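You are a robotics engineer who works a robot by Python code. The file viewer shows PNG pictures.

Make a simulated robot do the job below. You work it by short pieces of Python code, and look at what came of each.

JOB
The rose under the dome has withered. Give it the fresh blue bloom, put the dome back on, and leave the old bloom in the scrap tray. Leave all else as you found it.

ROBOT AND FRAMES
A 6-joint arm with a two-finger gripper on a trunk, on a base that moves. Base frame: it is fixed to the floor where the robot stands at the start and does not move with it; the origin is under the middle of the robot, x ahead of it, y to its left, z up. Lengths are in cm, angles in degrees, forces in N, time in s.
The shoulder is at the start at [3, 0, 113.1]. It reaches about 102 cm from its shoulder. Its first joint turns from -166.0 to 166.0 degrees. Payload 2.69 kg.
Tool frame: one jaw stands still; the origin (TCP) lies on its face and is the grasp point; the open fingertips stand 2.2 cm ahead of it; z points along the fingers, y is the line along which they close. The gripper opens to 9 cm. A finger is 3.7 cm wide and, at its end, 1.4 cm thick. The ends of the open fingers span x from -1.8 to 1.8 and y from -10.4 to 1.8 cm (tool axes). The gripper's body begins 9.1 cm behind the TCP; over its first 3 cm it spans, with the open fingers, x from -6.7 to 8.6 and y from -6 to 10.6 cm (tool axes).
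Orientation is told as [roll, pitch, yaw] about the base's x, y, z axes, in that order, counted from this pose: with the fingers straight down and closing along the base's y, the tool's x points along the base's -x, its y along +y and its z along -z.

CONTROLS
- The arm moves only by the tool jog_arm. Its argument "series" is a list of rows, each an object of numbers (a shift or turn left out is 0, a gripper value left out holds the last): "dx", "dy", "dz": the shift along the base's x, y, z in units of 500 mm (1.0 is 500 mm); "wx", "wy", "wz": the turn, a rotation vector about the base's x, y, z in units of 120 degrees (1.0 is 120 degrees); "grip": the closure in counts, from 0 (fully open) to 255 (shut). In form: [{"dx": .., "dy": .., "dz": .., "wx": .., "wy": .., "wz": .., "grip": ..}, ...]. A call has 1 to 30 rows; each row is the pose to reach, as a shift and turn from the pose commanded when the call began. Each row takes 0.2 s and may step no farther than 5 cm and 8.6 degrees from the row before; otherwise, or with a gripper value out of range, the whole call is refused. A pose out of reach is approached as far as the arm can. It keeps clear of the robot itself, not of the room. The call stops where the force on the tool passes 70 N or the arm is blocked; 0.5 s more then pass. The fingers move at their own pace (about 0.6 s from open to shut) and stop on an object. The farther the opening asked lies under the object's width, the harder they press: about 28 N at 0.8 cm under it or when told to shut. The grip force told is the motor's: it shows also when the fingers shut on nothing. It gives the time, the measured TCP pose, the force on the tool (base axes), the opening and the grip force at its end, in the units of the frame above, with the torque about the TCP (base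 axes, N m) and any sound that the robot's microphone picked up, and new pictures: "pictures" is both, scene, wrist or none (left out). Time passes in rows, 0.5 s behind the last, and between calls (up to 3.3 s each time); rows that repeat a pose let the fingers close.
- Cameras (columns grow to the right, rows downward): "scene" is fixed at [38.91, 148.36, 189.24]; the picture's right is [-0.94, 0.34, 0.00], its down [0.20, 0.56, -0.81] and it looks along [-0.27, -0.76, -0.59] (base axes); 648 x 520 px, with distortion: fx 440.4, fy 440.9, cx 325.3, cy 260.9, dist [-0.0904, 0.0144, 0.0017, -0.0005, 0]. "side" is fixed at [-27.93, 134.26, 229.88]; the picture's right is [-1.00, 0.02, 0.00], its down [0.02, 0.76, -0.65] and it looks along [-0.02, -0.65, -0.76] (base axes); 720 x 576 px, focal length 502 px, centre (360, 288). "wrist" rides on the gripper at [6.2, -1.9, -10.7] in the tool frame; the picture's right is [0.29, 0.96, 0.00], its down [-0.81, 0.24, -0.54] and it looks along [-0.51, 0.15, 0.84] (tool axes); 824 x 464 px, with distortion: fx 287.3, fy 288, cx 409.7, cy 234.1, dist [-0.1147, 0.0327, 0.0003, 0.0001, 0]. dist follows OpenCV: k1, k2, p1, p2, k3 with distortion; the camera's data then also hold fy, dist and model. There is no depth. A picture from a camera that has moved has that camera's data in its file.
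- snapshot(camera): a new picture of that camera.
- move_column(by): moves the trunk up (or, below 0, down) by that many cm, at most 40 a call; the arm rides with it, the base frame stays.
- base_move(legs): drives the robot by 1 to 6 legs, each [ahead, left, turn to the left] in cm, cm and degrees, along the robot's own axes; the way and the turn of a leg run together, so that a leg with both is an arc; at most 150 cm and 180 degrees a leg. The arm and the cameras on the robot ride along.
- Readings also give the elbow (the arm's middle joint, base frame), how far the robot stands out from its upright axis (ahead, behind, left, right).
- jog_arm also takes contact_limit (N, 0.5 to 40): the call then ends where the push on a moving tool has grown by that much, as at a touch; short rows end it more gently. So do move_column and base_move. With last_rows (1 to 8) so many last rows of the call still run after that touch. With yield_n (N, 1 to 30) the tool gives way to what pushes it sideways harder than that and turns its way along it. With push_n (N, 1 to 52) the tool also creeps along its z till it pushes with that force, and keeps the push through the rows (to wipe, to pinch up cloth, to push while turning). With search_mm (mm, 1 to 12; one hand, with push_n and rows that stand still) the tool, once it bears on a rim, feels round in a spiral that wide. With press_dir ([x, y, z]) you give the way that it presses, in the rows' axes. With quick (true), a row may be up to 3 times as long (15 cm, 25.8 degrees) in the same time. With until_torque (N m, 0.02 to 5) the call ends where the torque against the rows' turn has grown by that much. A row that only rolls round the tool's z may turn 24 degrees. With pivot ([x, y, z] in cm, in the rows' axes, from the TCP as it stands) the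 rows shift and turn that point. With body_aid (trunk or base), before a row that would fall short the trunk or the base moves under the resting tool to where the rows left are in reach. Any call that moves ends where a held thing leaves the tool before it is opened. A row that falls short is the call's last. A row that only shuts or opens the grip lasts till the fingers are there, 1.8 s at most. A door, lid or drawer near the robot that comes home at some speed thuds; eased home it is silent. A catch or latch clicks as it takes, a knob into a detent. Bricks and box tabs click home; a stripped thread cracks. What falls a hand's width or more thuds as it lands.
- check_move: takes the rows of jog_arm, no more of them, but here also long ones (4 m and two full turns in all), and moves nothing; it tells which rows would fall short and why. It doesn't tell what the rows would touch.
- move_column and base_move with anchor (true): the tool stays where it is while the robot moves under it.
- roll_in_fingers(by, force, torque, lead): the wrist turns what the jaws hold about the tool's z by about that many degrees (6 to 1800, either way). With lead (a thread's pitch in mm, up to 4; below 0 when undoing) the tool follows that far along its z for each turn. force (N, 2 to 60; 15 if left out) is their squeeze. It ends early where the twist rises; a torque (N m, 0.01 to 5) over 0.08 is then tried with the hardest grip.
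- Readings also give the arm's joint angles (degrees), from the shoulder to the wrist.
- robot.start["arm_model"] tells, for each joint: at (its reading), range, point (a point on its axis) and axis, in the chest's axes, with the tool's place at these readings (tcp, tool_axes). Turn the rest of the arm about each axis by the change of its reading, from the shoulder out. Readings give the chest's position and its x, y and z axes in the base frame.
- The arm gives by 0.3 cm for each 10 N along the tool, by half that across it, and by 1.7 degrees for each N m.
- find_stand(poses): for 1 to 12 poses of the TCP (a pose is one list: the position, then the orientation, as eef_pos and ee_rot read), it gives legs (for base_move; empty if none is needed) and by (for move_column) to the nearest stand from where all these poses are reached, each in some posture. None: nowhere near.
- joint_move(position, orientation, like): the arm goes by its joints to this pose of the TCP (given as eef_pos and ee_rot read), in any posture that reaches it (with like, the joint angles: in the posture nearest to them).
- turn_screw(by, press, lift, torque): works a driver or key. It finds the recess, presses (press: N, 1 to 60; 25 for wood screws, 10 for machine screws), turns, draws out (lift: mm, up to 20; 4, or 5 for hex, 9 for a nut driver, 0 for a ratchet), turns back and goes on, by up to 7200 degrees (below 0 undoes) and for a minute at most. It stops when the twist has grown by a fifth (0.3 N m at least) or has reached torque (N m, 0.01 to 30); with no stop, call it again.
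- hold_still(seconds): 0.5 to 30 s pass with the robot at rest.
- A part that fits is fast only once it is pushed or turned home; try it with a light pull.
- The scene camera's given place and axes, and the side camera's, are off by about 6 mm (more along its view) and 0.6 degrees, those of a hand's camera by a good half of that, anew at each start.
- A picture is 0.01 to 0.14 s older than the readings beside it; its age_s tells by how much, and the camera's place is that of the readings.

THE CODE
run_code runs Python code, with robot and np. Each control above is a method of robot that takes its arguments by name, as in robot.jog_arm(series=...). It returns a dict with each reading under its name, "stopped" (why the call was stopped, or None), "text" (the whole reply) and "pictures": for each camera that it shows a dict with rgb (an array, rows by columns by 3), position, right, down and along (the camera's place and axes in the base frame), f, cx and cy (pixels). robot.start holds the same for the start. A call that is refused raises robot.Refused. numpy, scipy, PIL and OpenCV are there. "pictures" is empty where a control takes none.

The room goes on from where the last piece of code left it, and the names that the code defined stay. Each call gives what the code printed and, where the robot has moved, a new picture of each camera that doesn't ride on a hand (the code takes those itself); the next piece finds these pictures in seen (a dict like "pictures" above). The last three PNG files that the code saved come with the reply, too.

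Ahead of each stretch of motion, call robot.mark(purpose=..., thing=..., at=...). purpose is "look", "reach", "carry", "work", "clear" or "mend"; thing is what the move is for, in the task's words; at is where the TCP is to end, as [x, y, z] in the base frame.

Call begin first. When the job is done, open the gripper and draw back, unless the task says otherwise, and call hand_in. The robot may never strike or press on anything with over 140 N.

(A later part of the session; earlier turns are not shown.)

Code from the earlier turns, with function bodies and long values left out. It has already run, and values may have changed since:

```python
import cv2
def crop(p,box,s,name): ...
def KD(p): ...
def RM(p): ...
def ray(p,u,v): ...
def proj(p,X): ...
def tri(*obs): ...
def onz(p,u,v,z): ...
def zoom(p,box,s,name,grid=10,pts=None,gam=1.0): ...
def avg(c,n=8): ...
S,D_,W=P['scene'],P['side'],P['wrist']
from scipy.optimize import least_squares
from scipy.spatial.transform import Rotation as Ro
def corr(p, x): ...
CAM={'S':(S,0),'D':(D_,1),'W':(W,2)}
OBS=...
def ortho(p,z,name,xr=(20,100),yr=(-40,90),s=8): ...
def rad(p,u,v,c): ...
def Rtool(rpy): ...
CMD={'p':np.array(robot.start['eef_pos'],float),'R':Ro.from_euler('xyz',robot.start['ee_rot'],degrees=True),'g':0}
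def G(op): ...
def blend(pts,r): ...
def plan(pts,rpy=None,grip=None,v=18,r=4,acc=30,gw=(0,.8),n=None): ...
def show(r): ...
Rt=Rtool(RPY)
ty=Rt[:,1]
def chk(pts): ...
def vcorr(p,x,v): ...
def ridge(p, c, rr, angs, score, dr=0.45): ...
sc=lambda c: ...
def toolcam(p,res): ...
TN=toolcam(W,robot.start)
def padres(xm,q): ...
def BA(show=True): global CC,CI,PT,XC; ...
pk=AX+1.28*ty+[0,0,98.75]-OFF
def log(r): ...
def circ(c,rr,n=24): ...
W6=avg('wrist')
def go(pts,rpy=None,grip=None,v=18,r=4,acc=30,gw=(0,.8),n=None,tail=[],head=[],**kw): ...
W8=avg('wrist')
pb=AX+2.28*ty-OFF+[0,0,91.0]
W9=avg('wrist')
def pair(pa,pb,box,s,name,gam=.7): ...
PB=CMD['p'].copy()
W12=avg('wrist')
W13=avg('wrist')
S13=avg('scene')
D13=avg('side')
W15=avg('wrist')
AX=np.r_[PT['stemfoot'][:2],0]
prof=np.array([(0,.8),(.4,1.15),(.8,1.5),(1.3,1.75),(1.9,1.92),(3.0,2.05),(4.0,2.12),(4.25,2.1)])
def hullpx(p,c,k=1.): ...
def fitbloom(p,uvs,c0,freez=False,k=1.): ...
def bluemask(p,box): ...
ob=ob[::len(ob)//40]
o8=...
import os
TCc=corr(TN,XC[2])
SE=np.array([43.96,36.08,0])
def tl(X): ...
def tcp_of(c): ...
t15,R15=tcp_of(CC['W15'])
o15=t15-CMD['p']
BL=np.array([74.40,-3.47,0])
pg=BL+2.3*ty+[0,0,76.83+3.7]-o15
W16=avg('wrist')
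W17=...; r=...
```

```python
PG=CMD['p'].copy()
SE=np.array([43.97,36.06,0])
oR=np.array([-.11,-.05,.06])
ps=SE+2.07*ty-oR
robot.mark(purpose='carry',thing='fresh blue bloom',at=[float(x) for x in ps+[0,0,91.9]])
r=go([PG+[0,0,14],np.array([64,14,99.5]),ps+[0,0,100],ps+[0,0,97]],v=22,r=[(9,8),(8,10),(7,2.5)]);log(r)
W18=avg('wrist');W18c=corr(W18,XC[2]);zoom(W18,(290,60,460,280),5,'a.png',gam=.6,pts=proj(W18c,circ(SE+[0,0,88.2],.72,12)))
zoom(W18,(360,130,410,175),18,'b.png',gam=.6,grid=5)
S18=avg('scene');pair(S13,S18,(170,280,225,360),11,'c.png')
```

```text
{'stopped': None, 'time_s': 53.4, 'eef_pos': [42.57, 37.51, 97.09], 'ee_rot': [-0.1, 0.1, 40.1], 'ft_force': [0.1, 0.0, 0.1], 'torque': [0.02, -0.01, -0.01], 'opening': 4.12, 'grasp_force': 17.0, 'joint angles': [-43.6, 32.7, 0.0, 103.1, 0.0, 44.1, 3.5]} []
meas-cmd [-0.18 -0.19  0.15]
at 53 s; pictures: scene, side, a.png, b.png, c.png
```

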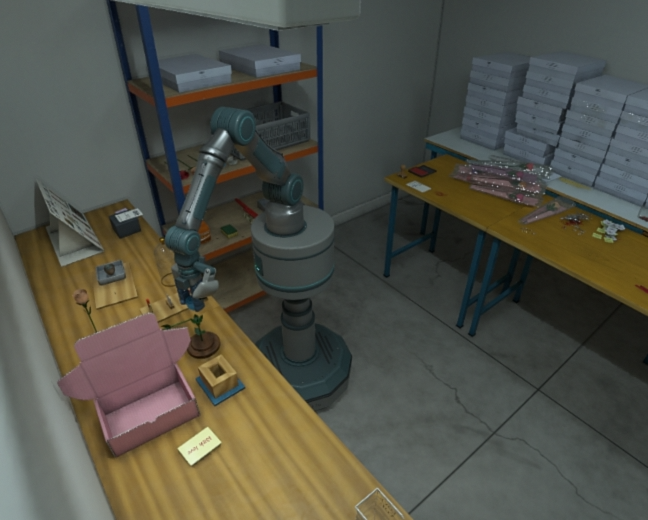

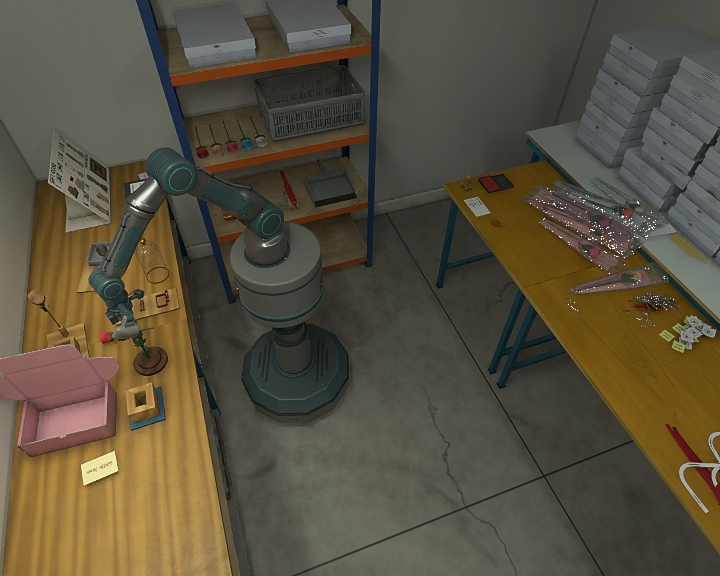

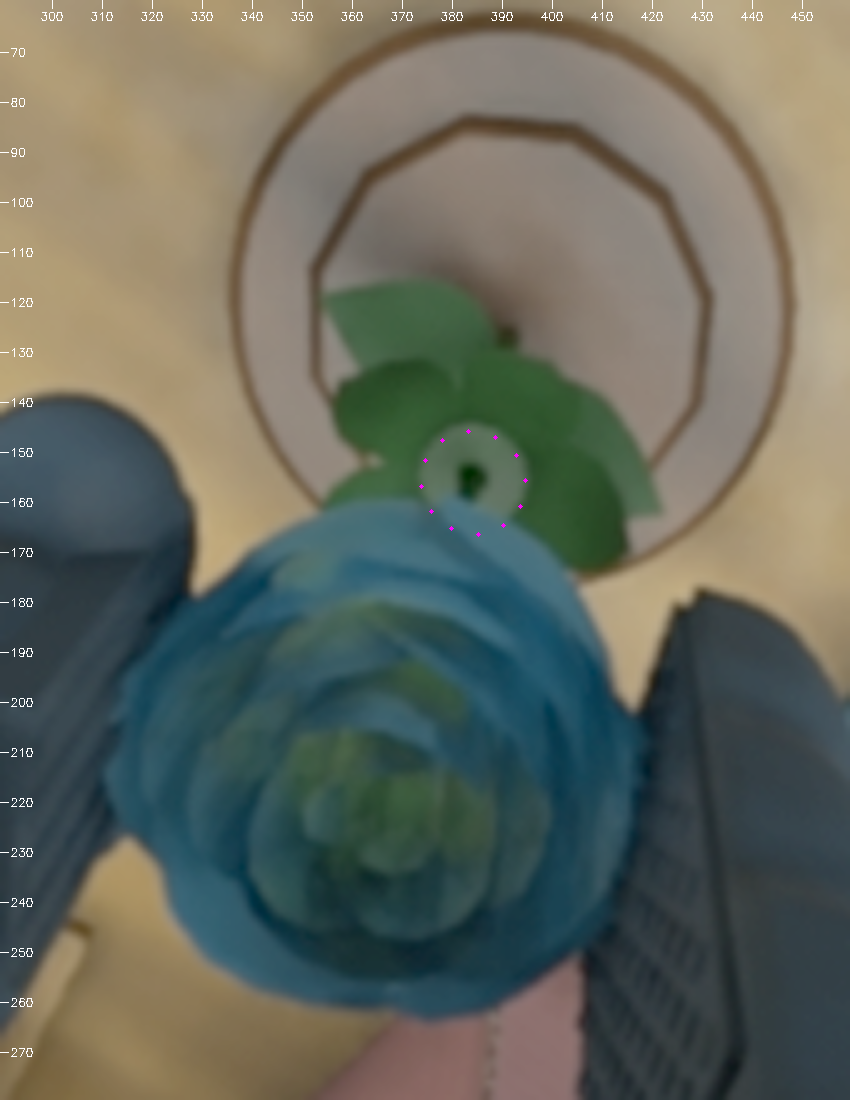

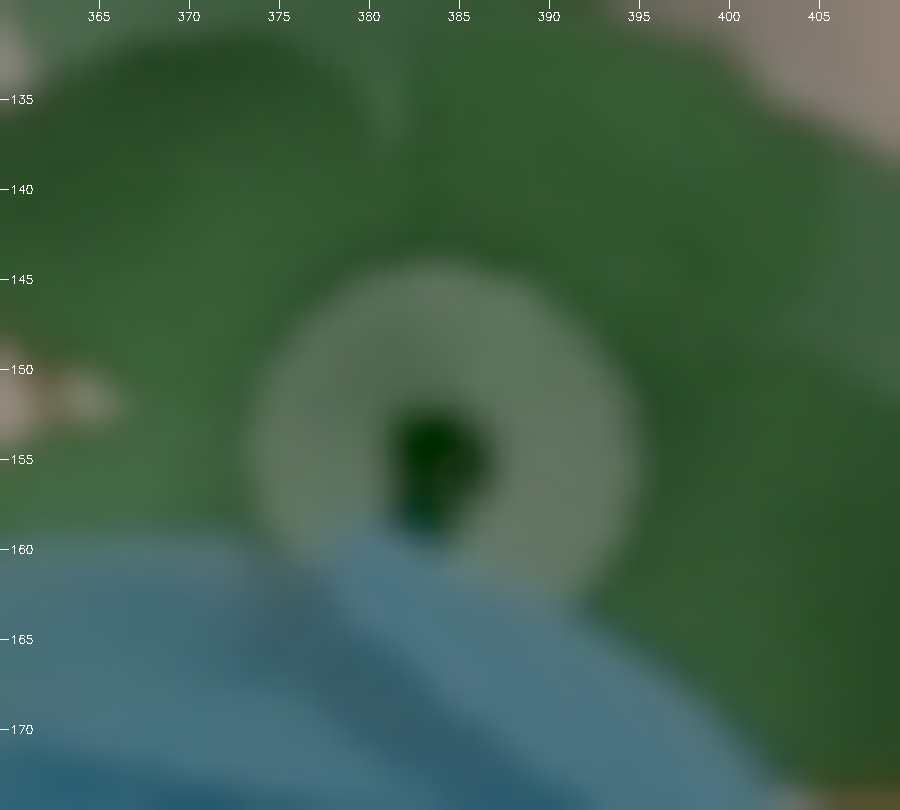

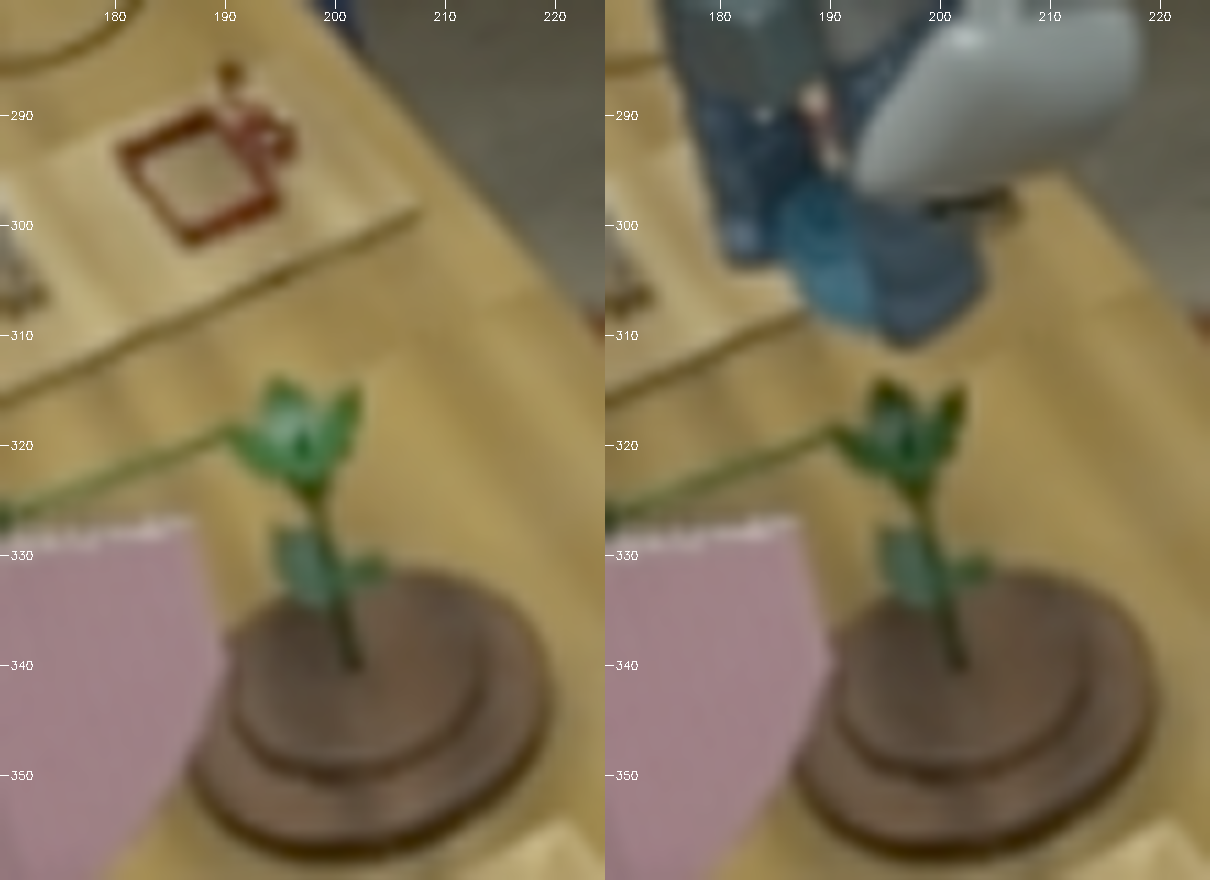

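```python
CAM['W18']=(W18,2)
OBS['seat']['W18']=(384.2,154.8);OBS['stemfoot']['W18']=(391,126.8);OBS['leaf']['W18']=(353.7,119.3)
OBS['boss1']['W18']=(383,85);OBS['boss2']['W18']=(404.7,87.3);OBS['boss3']['W18']=(430.3,119)
OBS['seat']['D']=(140.1,343)
BA(['stemfoot','seat','leaf'])
TCc=corr(TN,XC[2])
t18,R18=tcp_of(CC['W18']);print('tcp',t18,t18-CMD['p'],Ro.from_matrix(R18@np.diag([-1.,1,-1])).as_euler('xyz',degrees=True))
ob=bluemask(W17,(308,155,420,268));ob=np.array([q for q in ob if (q[0]>325 or q[1]>228) and (q[0]<409)]);ob=ob[::len(ob)//40]
man=[(311,214),(314,223),(321,229),(324,241),(333,252),(345,258.5),(360,261),(377,263.5),(392,259),(404,251.5),(412,240),(416,225),(418,208),(411,193),(406,179),(397,168),(386,161.5),(368,159),(354,161.5),(342,167.5),(330,177),(320,188),(313.5,200)]
for nm,o_ in(('auto',ob),('man',man)):
    b,e=fitbloom(CC['W18'],o_,[44,36,93.3],True);print(nm,b,e,'tool',(R18.T@(b-t18)).round(2),'seat-bloom',(PT['seat']-b).round(2))
o9=[(300.5,215),(304,229),(311,239),(314,253),(325,264),(340,270),(357,272),(372,275.5),(388,271),(402,260),(412,245),(417,228),(416,208),(411,199),(405,184),(395,172),(381,165),(364,163.5),(347,167),(333,175.5),(319,187),(306,200)]
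b9,e=fitbloom(CC['W9'],o9,[44,36,88.2],True);print('old seated W9',b9,e,'W8',fitbloom(CC['W8'],o8,[44,36,88.2],True))
```

```text
[[ 0.07  0.23 -0.1   0.15 -0.02 -0.25]
 [ 0.25 -0.1   0.19  0.08  0.14 -0.31]
 [-0.15 -0.09  0.19 -0.26  0.03  0.17]] pad [ 1.45  1.97 -4.46  0.03]
{'W': [0.01, -0.02, -0.03, 0.11, -0.0, 0.01], 'W1': [-0.03, 0.02, 0.03, -0.1, -0.07, -0.04], 'W6': [0.02, 0.0, -0.02, -0.02, 0.04, 0.0], 'W2': [-0.03, 0.04, -0.0, -0.05, -0.1, 0.03], 'W15': [0.0, -0.01, 0.02, 0.03, 0.02, -0.0], 'W13': [-0.04, -0.01, 0.02, -0.05, -0.05, -0.04], 'W12': [0.03, -0.0, -0.01, -0.0, 0.07, -0.04], 'W8': [-0.01, -0.0, 0.01, 0.02, -0.0, 0.04], 'W9': [-0.01, -0.01, 0.02, 0.04, 0.0, 0.05], 'W18': [0.02, -0.01, -0.01, 0.03, 0.06, -0.01]} 26.772701423345673
{'ring': array([44.02, 36.04, 78.37,  4.39])}
stemfoot [44.03 36.   78.81] {'S': [0.3, 0.3], 'D': [0.2, -0.2], 'W': [0.1, 0.5], 'W6': [-0.0, 0.3], 'W2': [0.2, -0.1], 'W9': [-0.0, -0.0], 'W13': [0.1, -0.3], 'W18': [-0.2, -0.0]}
seat [43.97 36.06 88.13] {'W12': [-0.0, -0.1], 'S': [0.1, 0.1], 'W18': [0.0, 0.1], 'D': [0.0, -0.1]}
leaf [45.55 33.21 82.88] {'W8': [0.0, 0.5], 'W9': [0.1, 0.5], 'W12': [0.1, -0.2], 'W': [-0.2, -0.2], 'W2': [-0.2, -0.2], 'W18': [-0.0, -0.7]}
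tcp [42.588697   37.58163866 97.00242748] [-0.16073265 -0.11407334  0.06242748] [-0.26005666  0.18566503 39.86324482]
auto [43.862 35.881 93.557] 4.82 tool [ 0.1  -2.11  3.46] seat-bloom [ 0.1   0.18 -5.42]
man [43.981 35.976 93.285] 1.52 tool [-0.05 -2.11  3.73] seat-bloom [-0.01  0.09 -5.15]
old seated W9 [43.933 36.017 88.1  ] 1.8 W8 (array([43.947, 36.004, 88.203]), np.float64(1.03))
at 53 s; pictures: none, as the robot has not moved
```

```python
pz=CMD['p']+[-.03,.05,0];pz[2]=0
robot.mark(purpose='work',thing='fresh blue bloom',at=[float(x) for x in pz+[0,0,91.7]])
r=go([pz+[0,0,93.4]],v=6,acc=15);log(r)
r=go([pz+[0,0,91.3]],n=10,v=2,acc=100,contact_limit=10);print(r['text'])
W19=avg('wrist');pair(W18,W19,(270,50,470,290),4,'a.png',gam=.6)
S19=avg('scene');pair(S13,S19,(170,280,225,360),11,'c.png')
```

```text
{'stopped': None, 'time_s': 54.7, 'eef_pos': [42.45, 37.67, 93.51], 'ee_rot': [-0.1, 0.2, 40.1], 'ft_force': [0.1, -0.4, -0.2], 'torque': [0.01, -0.01, -0.01], 'opening': 4.12, 'grasp_force': 16.5, 'joint angles': [-43.7, 36.0, 0.0, 103.7, -0.1, 40.2, 3.6]} []
meas-cmd [-0.27 -0.08  0.11]
{'stopped': "stopped in row 10: the force on the tool changed by as much as was asked; the commanded pose now lies on the row's line, as far along as the tool got", 'time_s': 57.5, 'eef_pos': [42.57, 37.61, 91.84], 'ee_rot': [-0.1, 0.1, 40.0], 'ft_force': [1.0, -1.3, 1.9], 'torque': [-0.04, -0.02, -0.02], 'opening': 4.12, 'grasp_force': 16.8, 'joint angles': [-43.7, 37.7, 0.0, 103.9, -0.2, 38.3, 3.7]} []
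cmd now [42.72 37.75 91.74]
time_s: 57.5
eef_pos: [42.57, 37.61, 91.84]
ee_rot: [-0.1, 0.1, 40.0]
ft_force: [1.0, -1.3, 1.9]
torque: [-0.04, -0.02, -0.02]
opening: 4.12
grasp_force: 16.8
joint angles: [-43.7, 37.7, 0.0, 103.9, -0.2, 38.3, 3.7]
elbow: [23.04, 19.3, 142.71]
joints allow a turn about the tool's z of: [170.0, -170.0]
trunk travel left (down, up): [-20.0, 34.0]
robot x, y, heading: [-0.09, 0.03, 0.1]
stands out: [48.9, 27.0, 50.2, 27.0]
chest position: [0.27, 0.16, 112.97]
chest axes: [[1.0, 0.0, -0.0024], [0.0, 1.0, -0.0018], [0.0024, 0.0018, 1.0]]
stopped in row 10: the force on the tool changed by as much as was asked; the commanded pose now lies on the row's line, as far along as the tool got
at 57 s; pictures: scene, side, a.png, c.png
```

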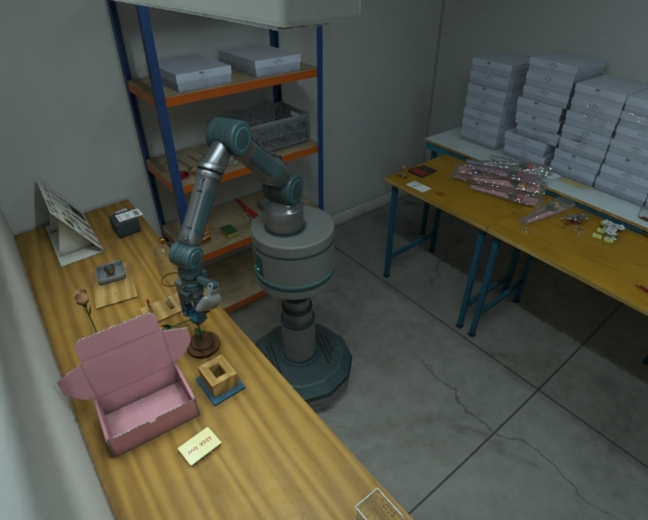

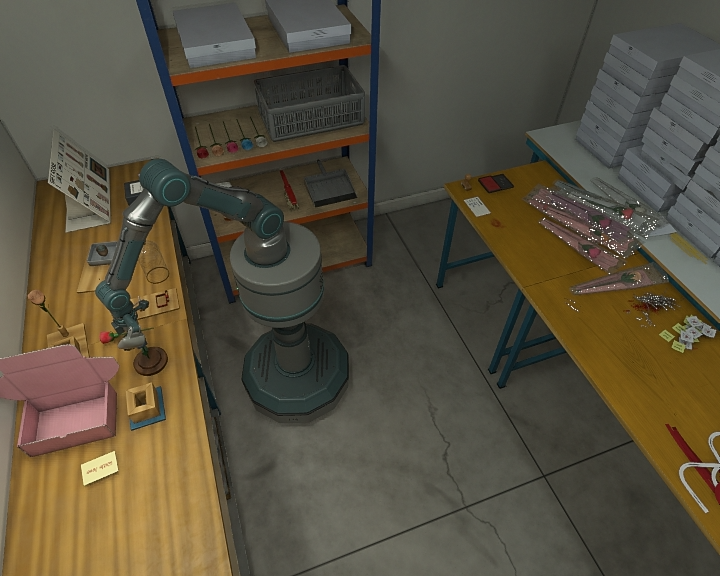

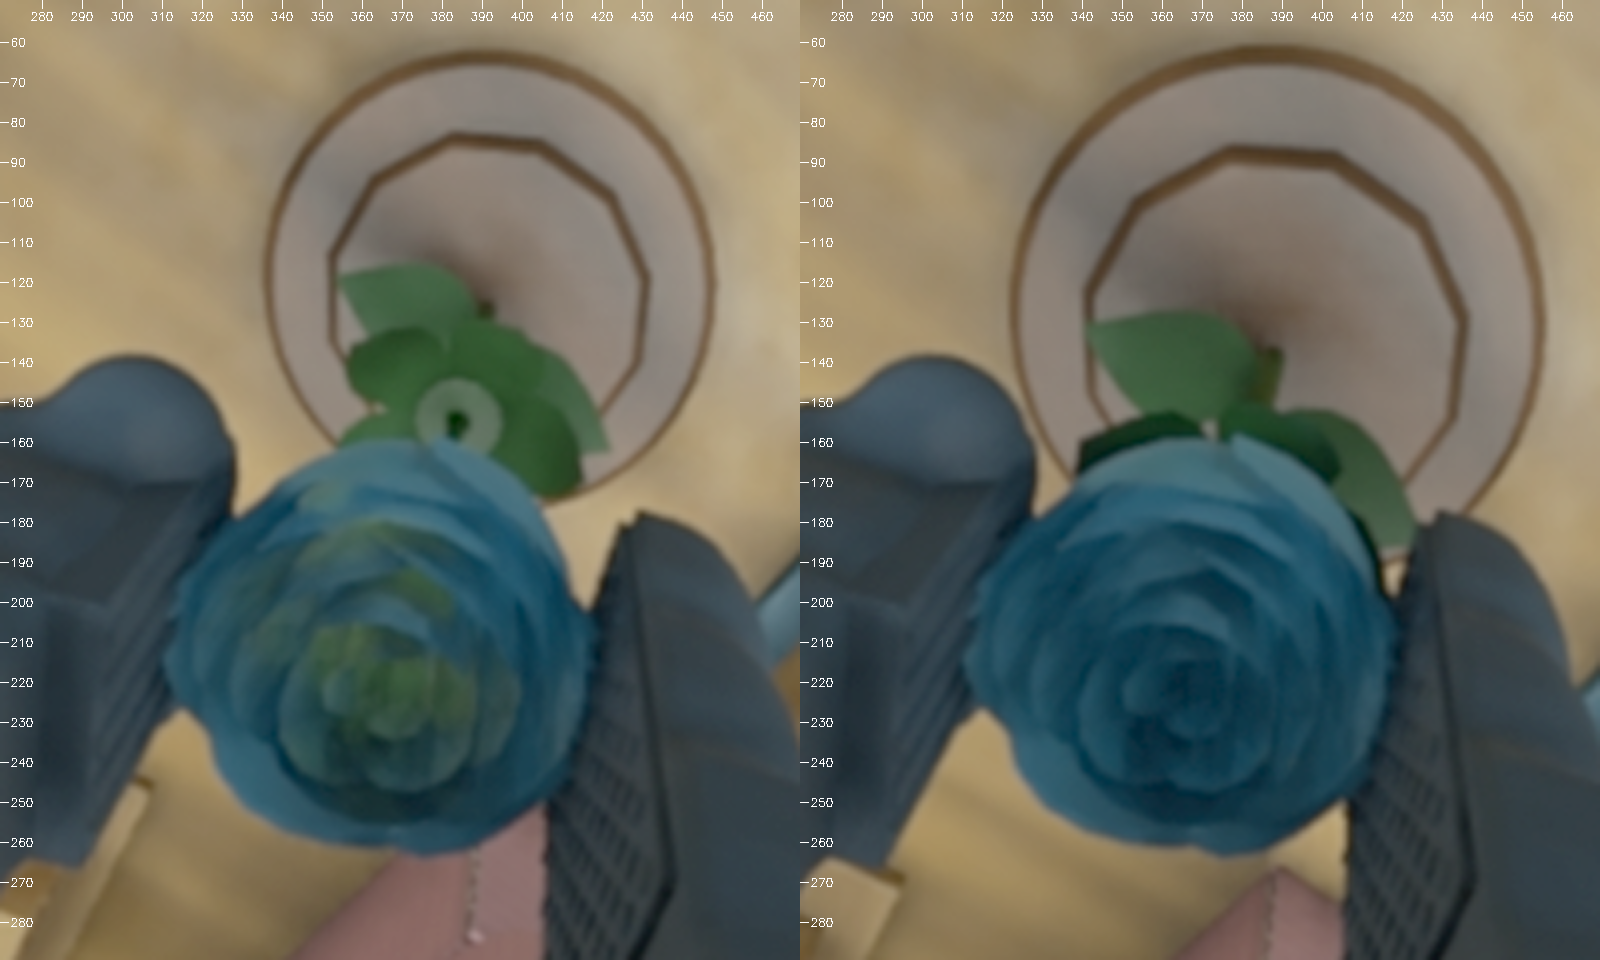

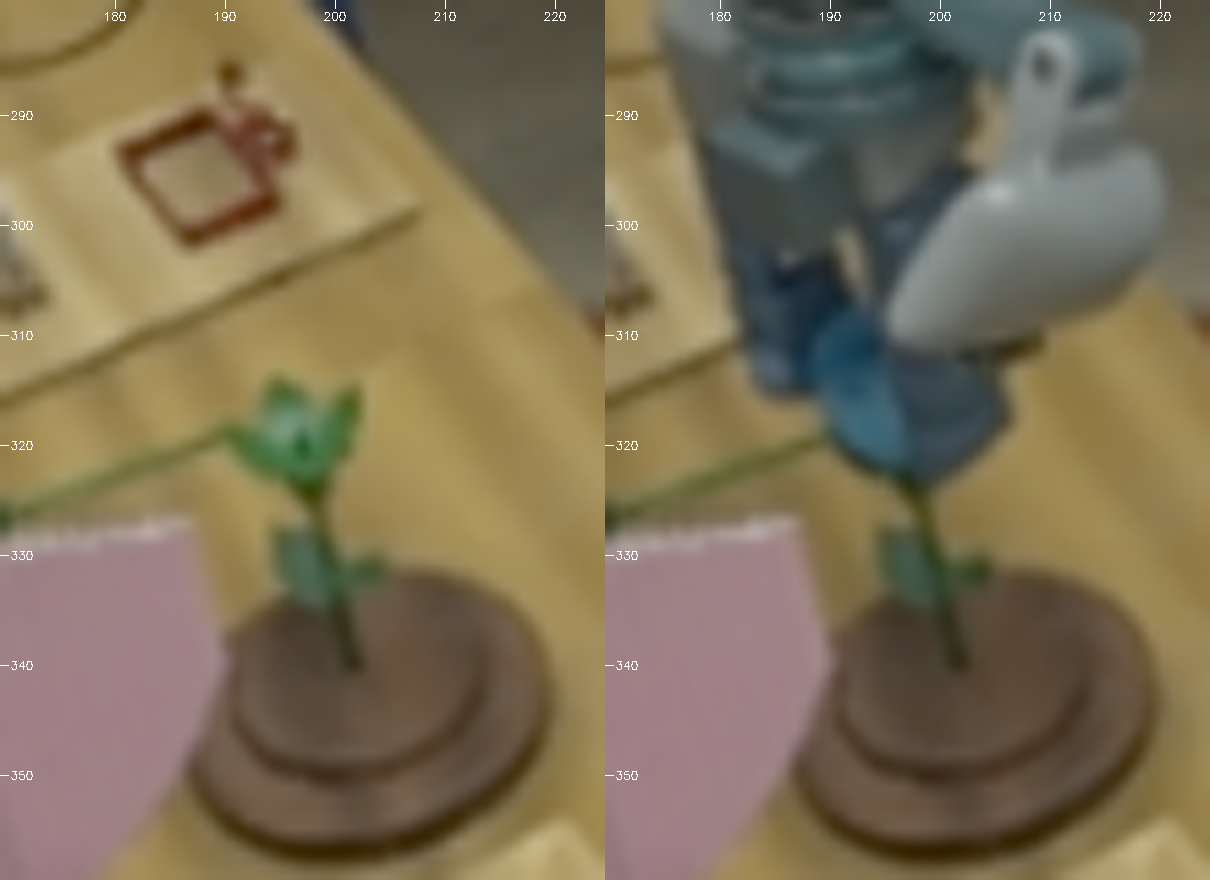

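```python
def mf(r): print([l for l in r['text'].split('\n') if l.startswith(('mean','heard'))])
h=robot.hold_still(seconds=.6);show(h);mf(h)
ZS=CMD['p'].copy()
robot.mark(purpose='work',thing='fresh blue bloom',at=[float(x) for x in ZS+[0,0,.14]])
g=CMD['g']
r=go([ZS+[0,0,.14]],n=3,v=1,acc=100,tail=[g]*4);mf(r)
W20=avg('wrist');pair(W19,W20,(310,110,440,210),6,'a.png',gam=.6)
```

```text
{'stopped': None, 'time_s': 58.0, 'eef_pos': [42.55, 37.62, 91.84], 'ee_rot': [-0.1, 0.1, 40.1], 'ft_force': [0.2, -1.0, 1.8], 'torque': [-0.01, 0.0, -0.02], 'opening': 4.12, 'grasp_force': 16.6, 'joint angles': [-43.7, 37.7, 0.0, 103.9, -0.2, 38.3, 3.7]} []
['mean force: [0.81, -1.1, 2.15]']
{'stopped': None, 'time_s': 59.5, 'eef_pos': [42.51, 37.65, 91.92], 'ee_rot': [-0.1, 0.1, 40.1], 'ft_force': [0.2, -0.7, -0.6], 'torque': [0.0, -0.01, -0.02], 'opening': 4.12, 'grasp_force': 16.3, 'joint angles': [-43.7, 37.6, 0.0, 103.9, -0.1, 38.4, 3.7]} []
['mean force: [0.05, -0.97, 0.05]']
at 60 s; pictures: scene, side, a.png
```

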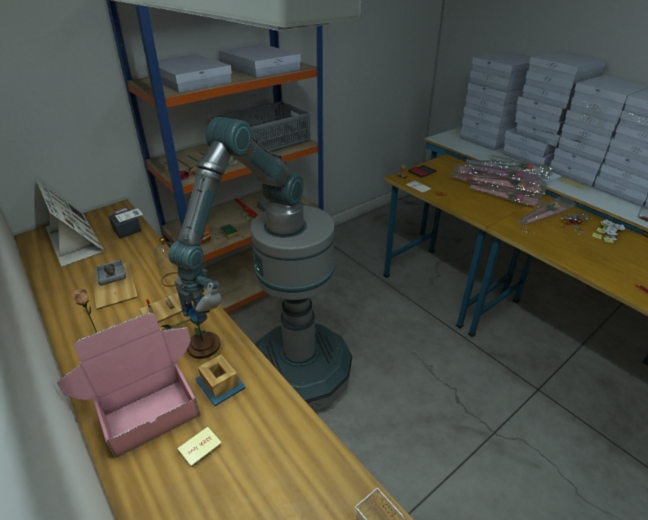

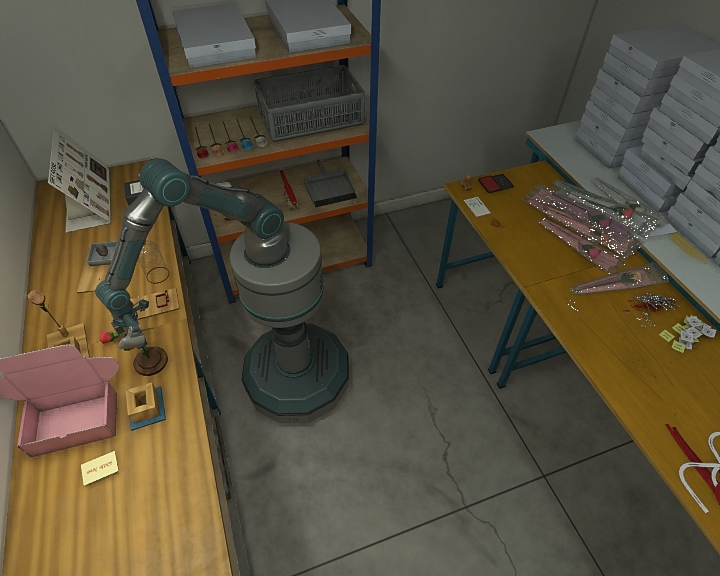

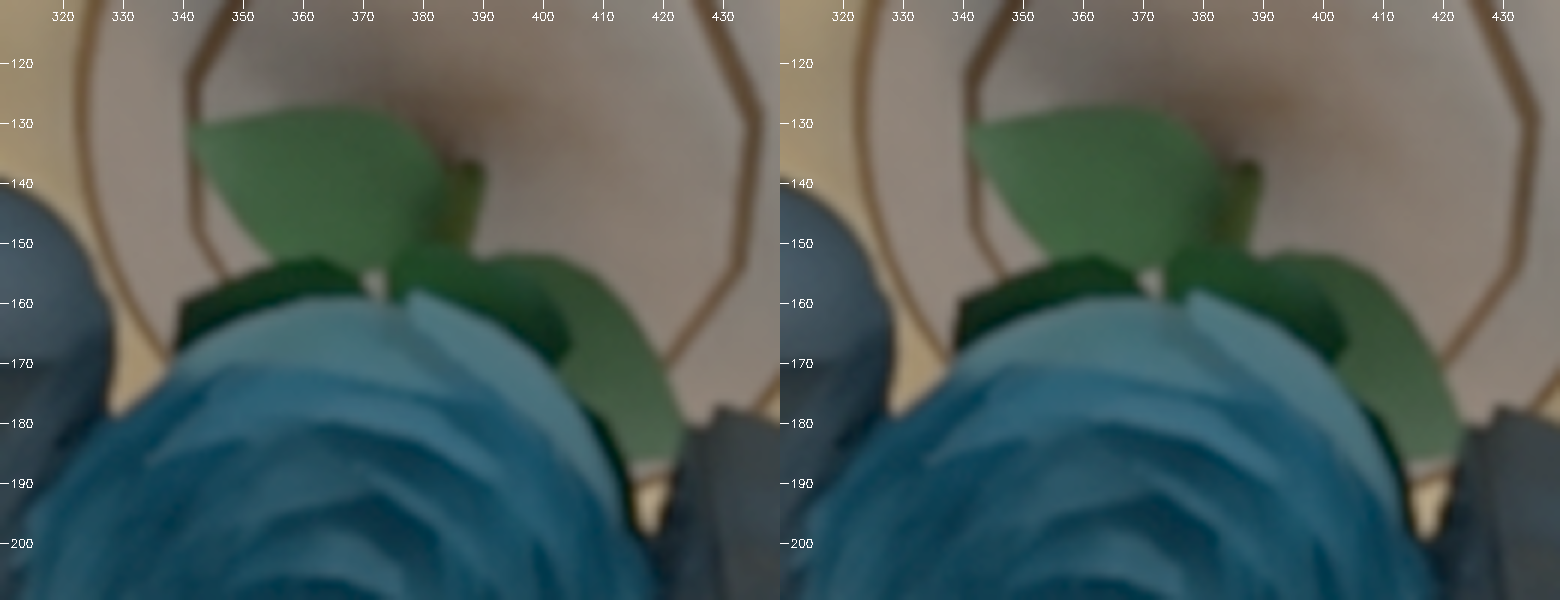

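```python
robot.mark(purpose='work',thing='fresh blue bloom',at=[float(x) for x in ZS+[0,0,.3]])
r=go([ZS+[0,0,.30]],n=3,v=1,acc=100,tail=[g]*4);mf(r)
W21=avg('wrist');pair(W20,W21,(310,110,440,210),6,'a.png',gam=.6)
def shift(pa,pb,box):
    x0,y0,x1,y1=box
    a=cv2.cvtColor(pa['rgb'],cv2.COLOR_RGB2GRAY).astype(np.float32);b=cv2.cvtColor(pb['rgb'],cv2.COLOR_RGB2GRAY).astype(np.float32)
    M=np.array([[1,0,x0],[0,1,y0]],np.float32)
    cc,M=cv2.findTransformECC(a[y0:y1,x0:x1].copy(),b,M,cv2.MOTION_TRANSLATION,(3,100,1e-6),None,3)
    return (M[:,2]-[x0,y0]).round(2)
for n,b in dict(bloom=(335,185,400,250),sepal=(345,148,400,157),leaf=(338,123,392,148),rose=(120,120,200,200),block=(480,200,580,310)).items(): print(n,shift(W19,W20,b),shift(W20,W21,b))
```

```text
{'stopped': None, 'time_s': 61.0, 'eef_pos': [42.62, 37.54, 92.08], 'ee_rot': [0.0, 0.2, 40.1], 'ft_force': [-1.1, -0.7, 0.1], 'torque': [0.0, 0.07, -0.03], 'opening': 4.12, 'grasp_force': 17.3, 'joint angles': [-43.5, 37.5, 0.0, 103.8, 0.0, 38.8, 3.5]} []
['mean force: [-1.51, -0.72, -0.45]']
bloom [-0.01  0.02] [-0.    0.03]
sepal [-0.44 -0.3 ] [ 1.25 -1.09]
leaf [-0.3  -0.14] [ 1.08 -0.72]
rose [ 0.11 -0.19] [ 1.82 -0.44]
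block [-0.61 -0.42] [-0.11 -1.32]
at 61 s; pictures: scene, side, a.png
```

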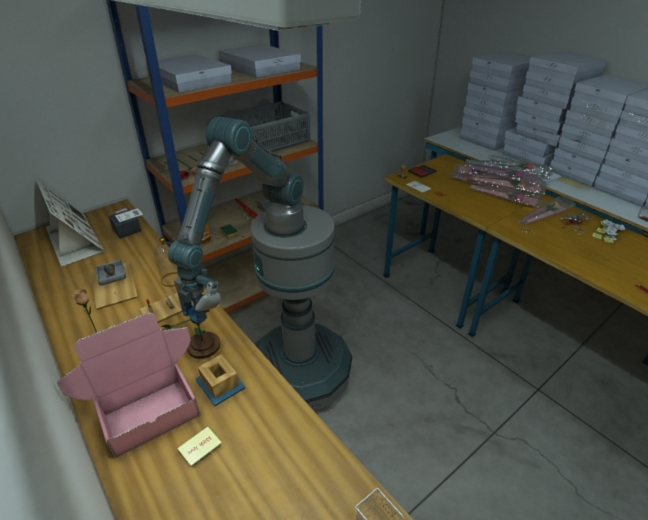

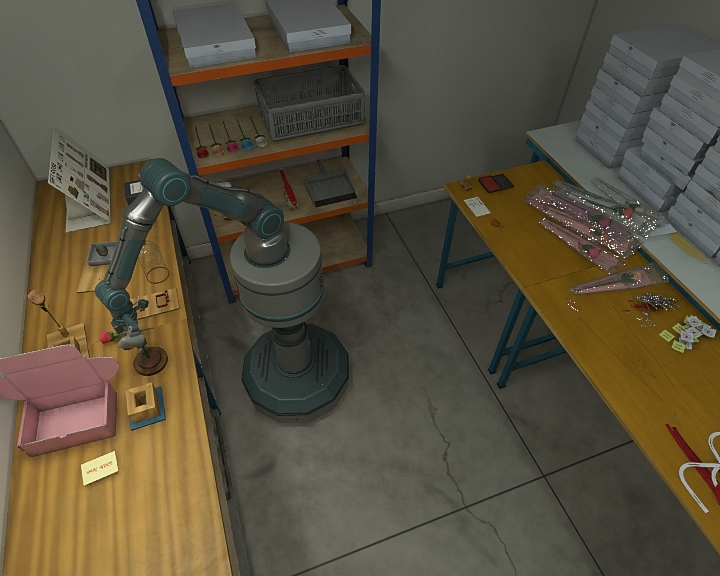

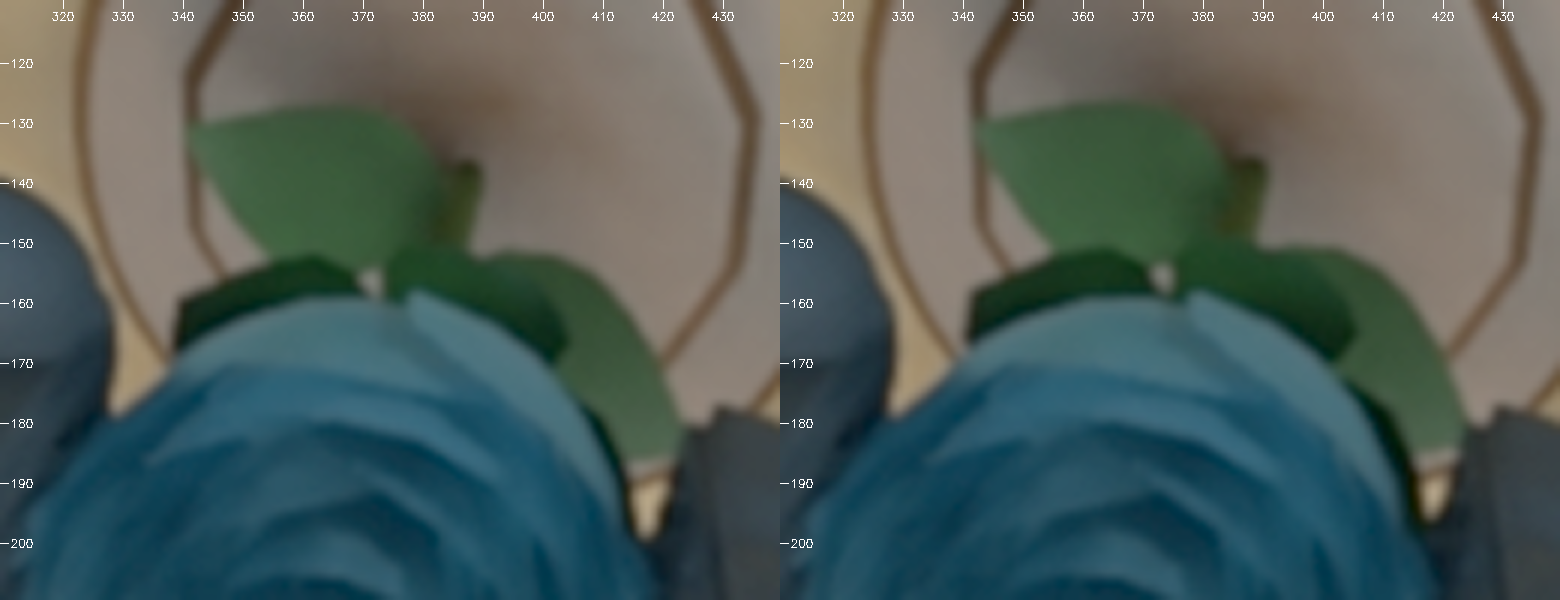

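```python
robot.mark(purpose='work',thing='fresh blue bloom',at=[float(x) for x in ZS+[0,0,-.2]])
r=go([ZS+[0,0,-.5]],n=5,v=1,acc=100,tail=[g]*3);mf(r)
W22=avg('wrist');pair(W19,W22,(290,110,440,280),5,'a.png',gam=.6)
BOX=dict(bloom=(335,185,400,250),sepal=(345,148,400,157),leaf=(338,123,392,148),rose=(120,120,200,200),block=(480,200,580,310))
for n,b in BOX.items(): print(n,shift(W19,W22,b))
```

```text
{'stopped': None, 'time_s': 62.7, 'eef_pos': [42.58, 37.57, 91.94], 'ee_rot': [0.1, 0.2, 40.0], 'ft_force': [-2.6, -1.4, 11.5], 'torque': [-0.1, 0.07, -0.02], 'opening': 4.12, 'grasp_force': 16.7, 'joint angles': [-43.6, 37.9, 0.0, 103.6, 0.0, 38.6, 3.5]} []
['mean force: [-2.72, -1.68, 11.11]']
bloom [-0.02  0.02]
sepal [-0.46  0.07]
leaf [-0.42  0.12]
rose [-0.62  0.16]
block [-0.29  0.12]
at 63 s; pictures: scene, side, a.png
```

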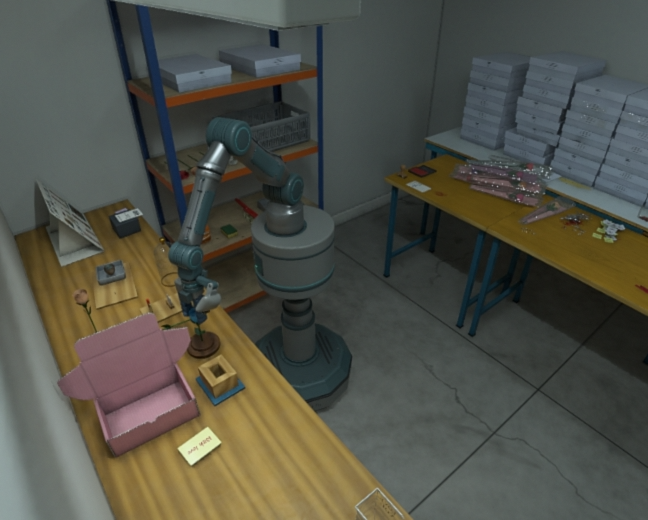

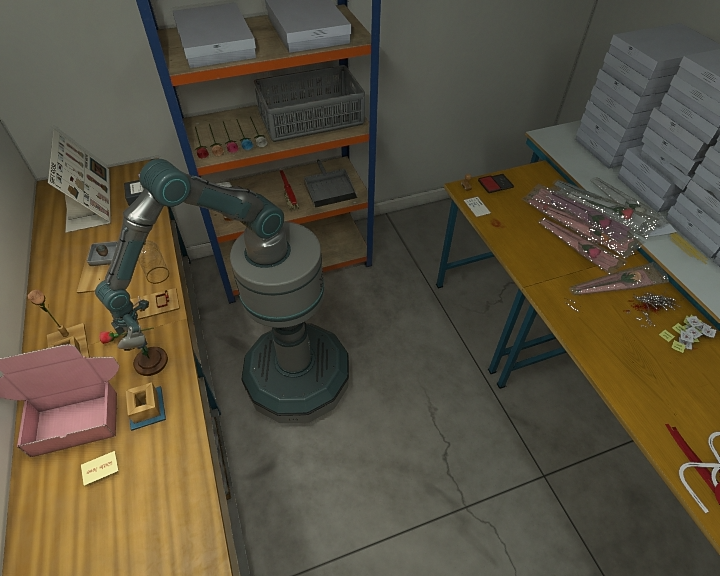

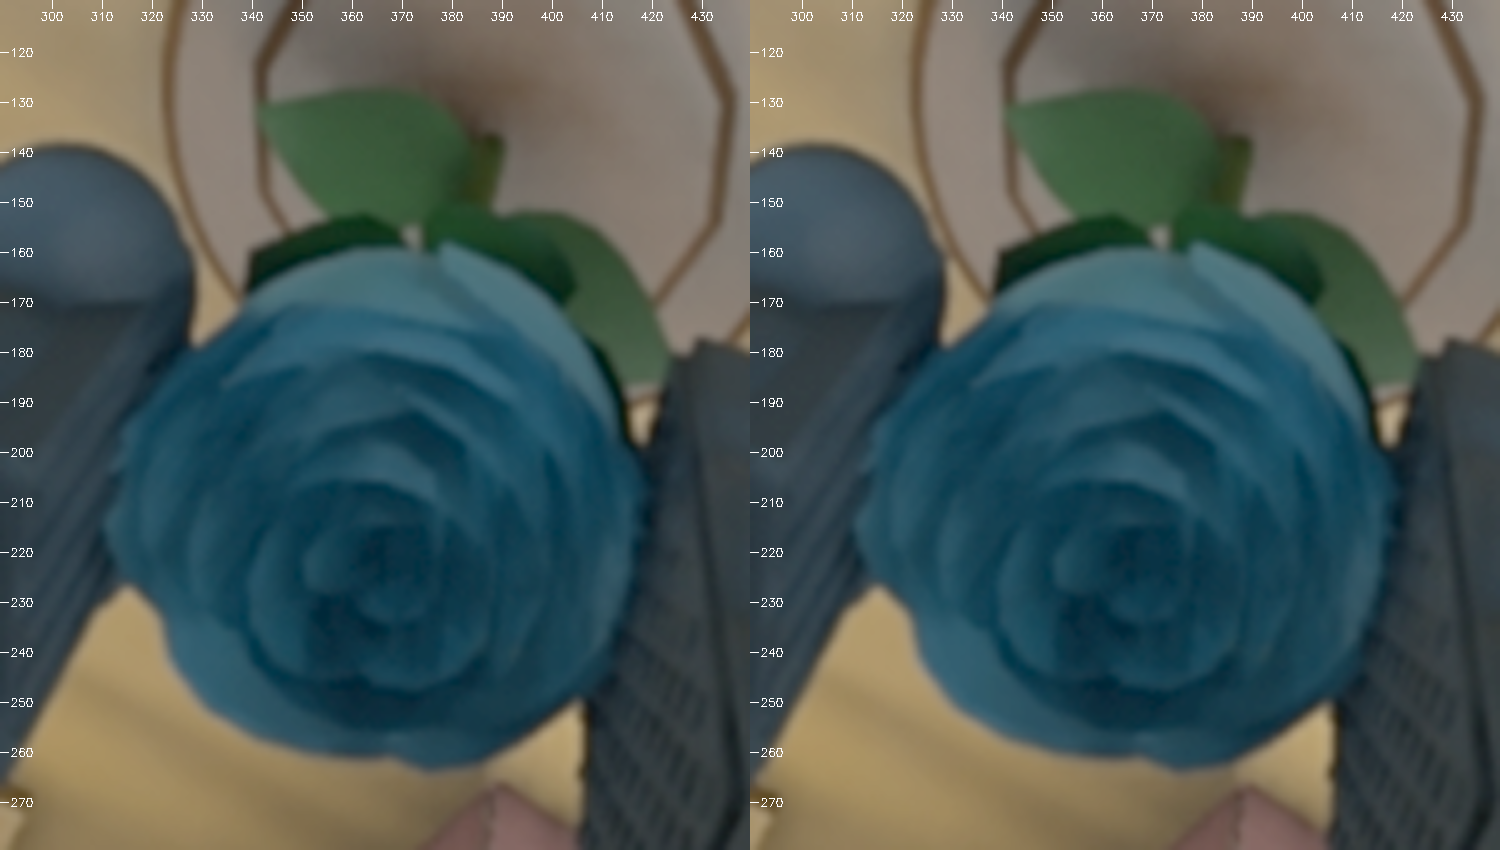

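```python
print('in-hand shift since pick',shift(W17,W22,BOX['bloom']))
robot.mark(purpose='mend',thing='fresh blue bloom',at=[float(x) for x in ZS+[0,0,.6]])
up=np.array([0,0,.5])
r=go([ZS+.15*ty+[0,0,.6]],head=[(up*.9,g),(up,G(4.8)),(up+.15*ty,G(4.8)),(up+.15*ty,G(4.8))],n=2,v=3);mf(r)
W23=avg('wrist');pair(W22,W23,(290,110,440,280),5,'a.png',gam=.6)
for n,b in BOX.items(): print(n,shift(W22,W23,b))
```

```text
in-hand shift since pick [0.61 0.02]
{'stopped': None, 'time_s': 64.6, 'eef_pos': [42.53, 37.71, 92.56], 'ee_rot': [0.1, 0.3, 40.0], 'ft_force': [0.4, 0.5, 0.1], 'torque': [-0.02, 0.03, -0.01], 'opening': 4.83, 'grasp_force': 0.0, 'joint angles': [-43.7, 37.1, 0.0, 103.7, 0.0, 39.3, 3.6]} []
[]
bloom [ 0.64 -8.85]
sepal [-0.28 -4.09]
leaf [ 0.58 -2.62]
rose [ 3.18 -3.14]
block [-2.72 -4.35]
at 65 s; pictures: scene, side, a.png
```

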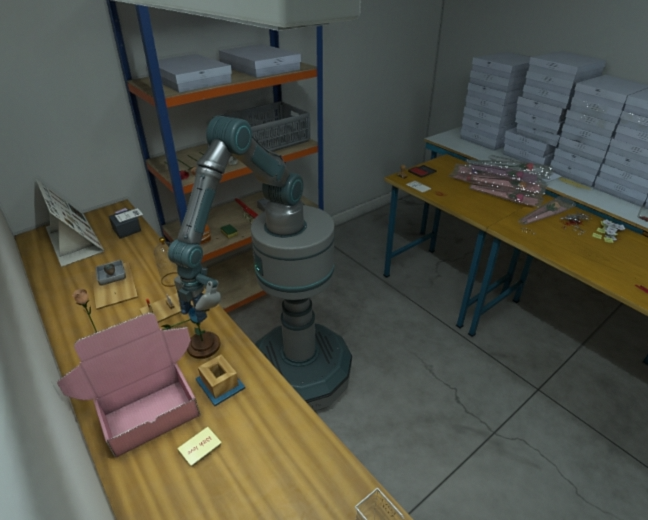

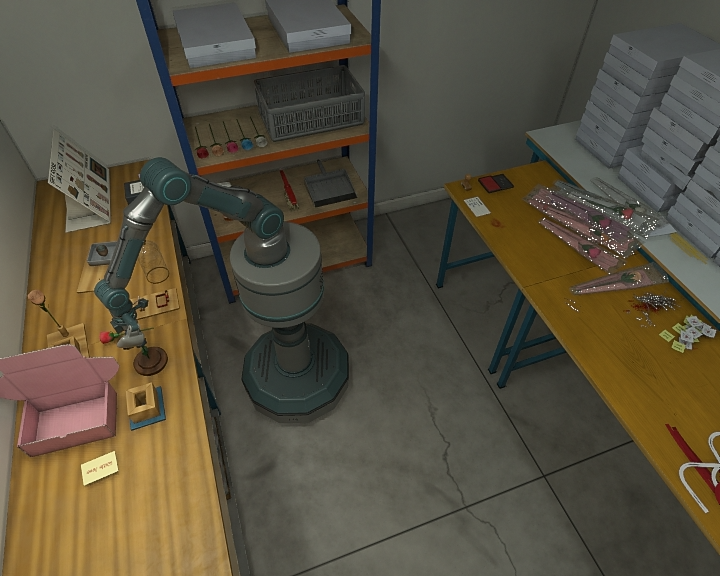

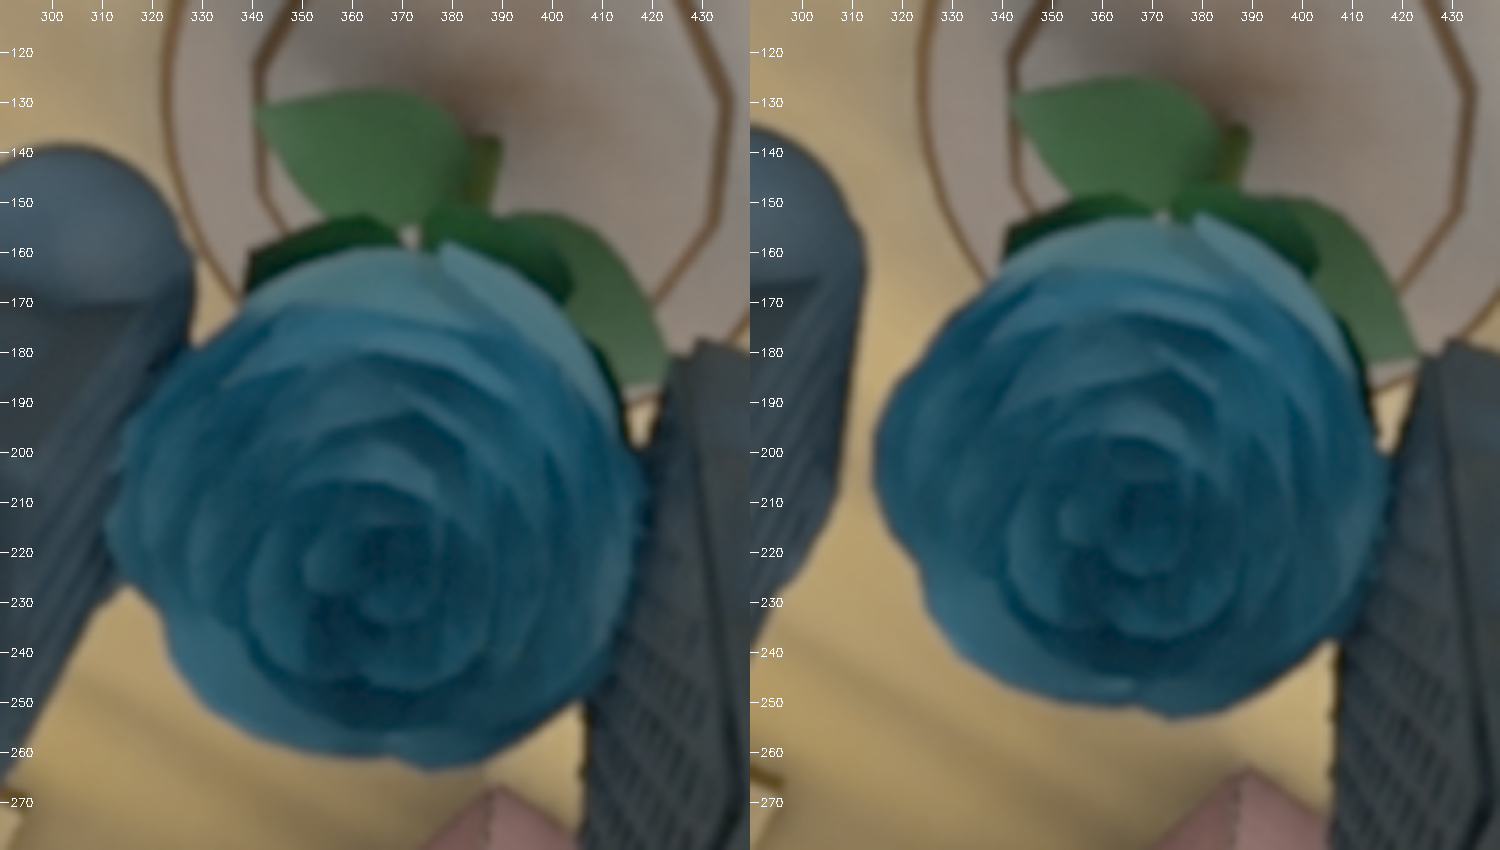

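```python
o23=[(314,200),(317,212),(323,222),(325,232),(334,243),(346,248.5),(360,251),(376,253.5),(390,249.5),(402,242),(411,231),(415,217),(417,202),(410.5,187),(405,173),(397,162),(385,155),(368,153),(354,156),(343,162),(333,170),(323,181),(316,191)]
W23c=corr(W23,XC[2]);t23,R23=tcp_of(W23c)
b,e=fitbloom(W23c,o23,[44,36,88.2],True);bt=R23.T@(b-t23);print(b,e,bt.round(2))
dy=float(np.clip(bt[1]+2.11,-.2,0));print('shift',dy)
robot.mark(purpose='work',thing='fresh blue bloom',at=[float(x) for x in CMD['p']+dy*ty])
r=go([CMD['p']+dy*ty+[0,0,-.01]],grip=G(4.4),n=2,gw=(0,1),tail=[G(3.55)]*4);mf(r)
Z2=CMD['p'].copy()
W24=avg('wrist')
if 3.8<r['opening']<4.3 and np.linalg.norm(r['ft_force'])<6:
    r=go([Z2+[0,0,-.5]],n=5,v=1,acc=100,tail=[g]*3);mf(r)
W25=avg('wrist');pair(W24,W25,(290,110,440,280),5,'a.png',gam=.6)
for n,b in BOX.items(): print(n,shift(W23,W24,b),shift(W24,W25,b))
```

```text
[43.915 36.108 88.239] 1.28 [ 0.01 -2.18  4.33]
shift -0.06929734758581407
{'stopped': None, 'time_s': 66.4, 'eef_pos': [42.53, 37.74, 92.55], 'ee_rot': [-0.4, 0.0, 40.1], 'ft_force': [0.7, -0.1, -0.8], 'torque': [-0.02, -0.01, 0.01], 'opening': 4.16, 'grasp_force': 16.8, 'joint angles': [-43.8, 37.0, 0.0, 103.9, -0.5, 39.0, 4.2]} []
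['mean force: [0.06, -0.48, 0.33]']
{'stopped': None, 'time_s': 68.1, 'eef_pos': [42.62, 37.7, 92.42], 'ee_rot': [-0.6, -0.1, 40.0], 'ft_force': [0.0, -2.9, 10.7], 'torque': [-0.2, -0.09, -0.03], 'opening': 4.16, 'grasp_force': 16.7, 'joint angles': [-43.9, 37.3, 0.0, 103.7, -1.0, 38.9, 4.7]} ['heard: snap']
['mean force: [-0.83, -2.22, 10.09]', 'heard: snap']
bloom [ 1.99 -0.07] [-0.08 -0.01]
sepal [ 0.82 -0.38] [0.59 0.66]
leaf [ 0.87 -0.75] [0.72 0.78]
rose [ 1.65 -1.35] [0.89 0.53]
block [ 0.64 -0.09] [1.38 1.33]
at 68 s; pictures: scene, side, a.png
```

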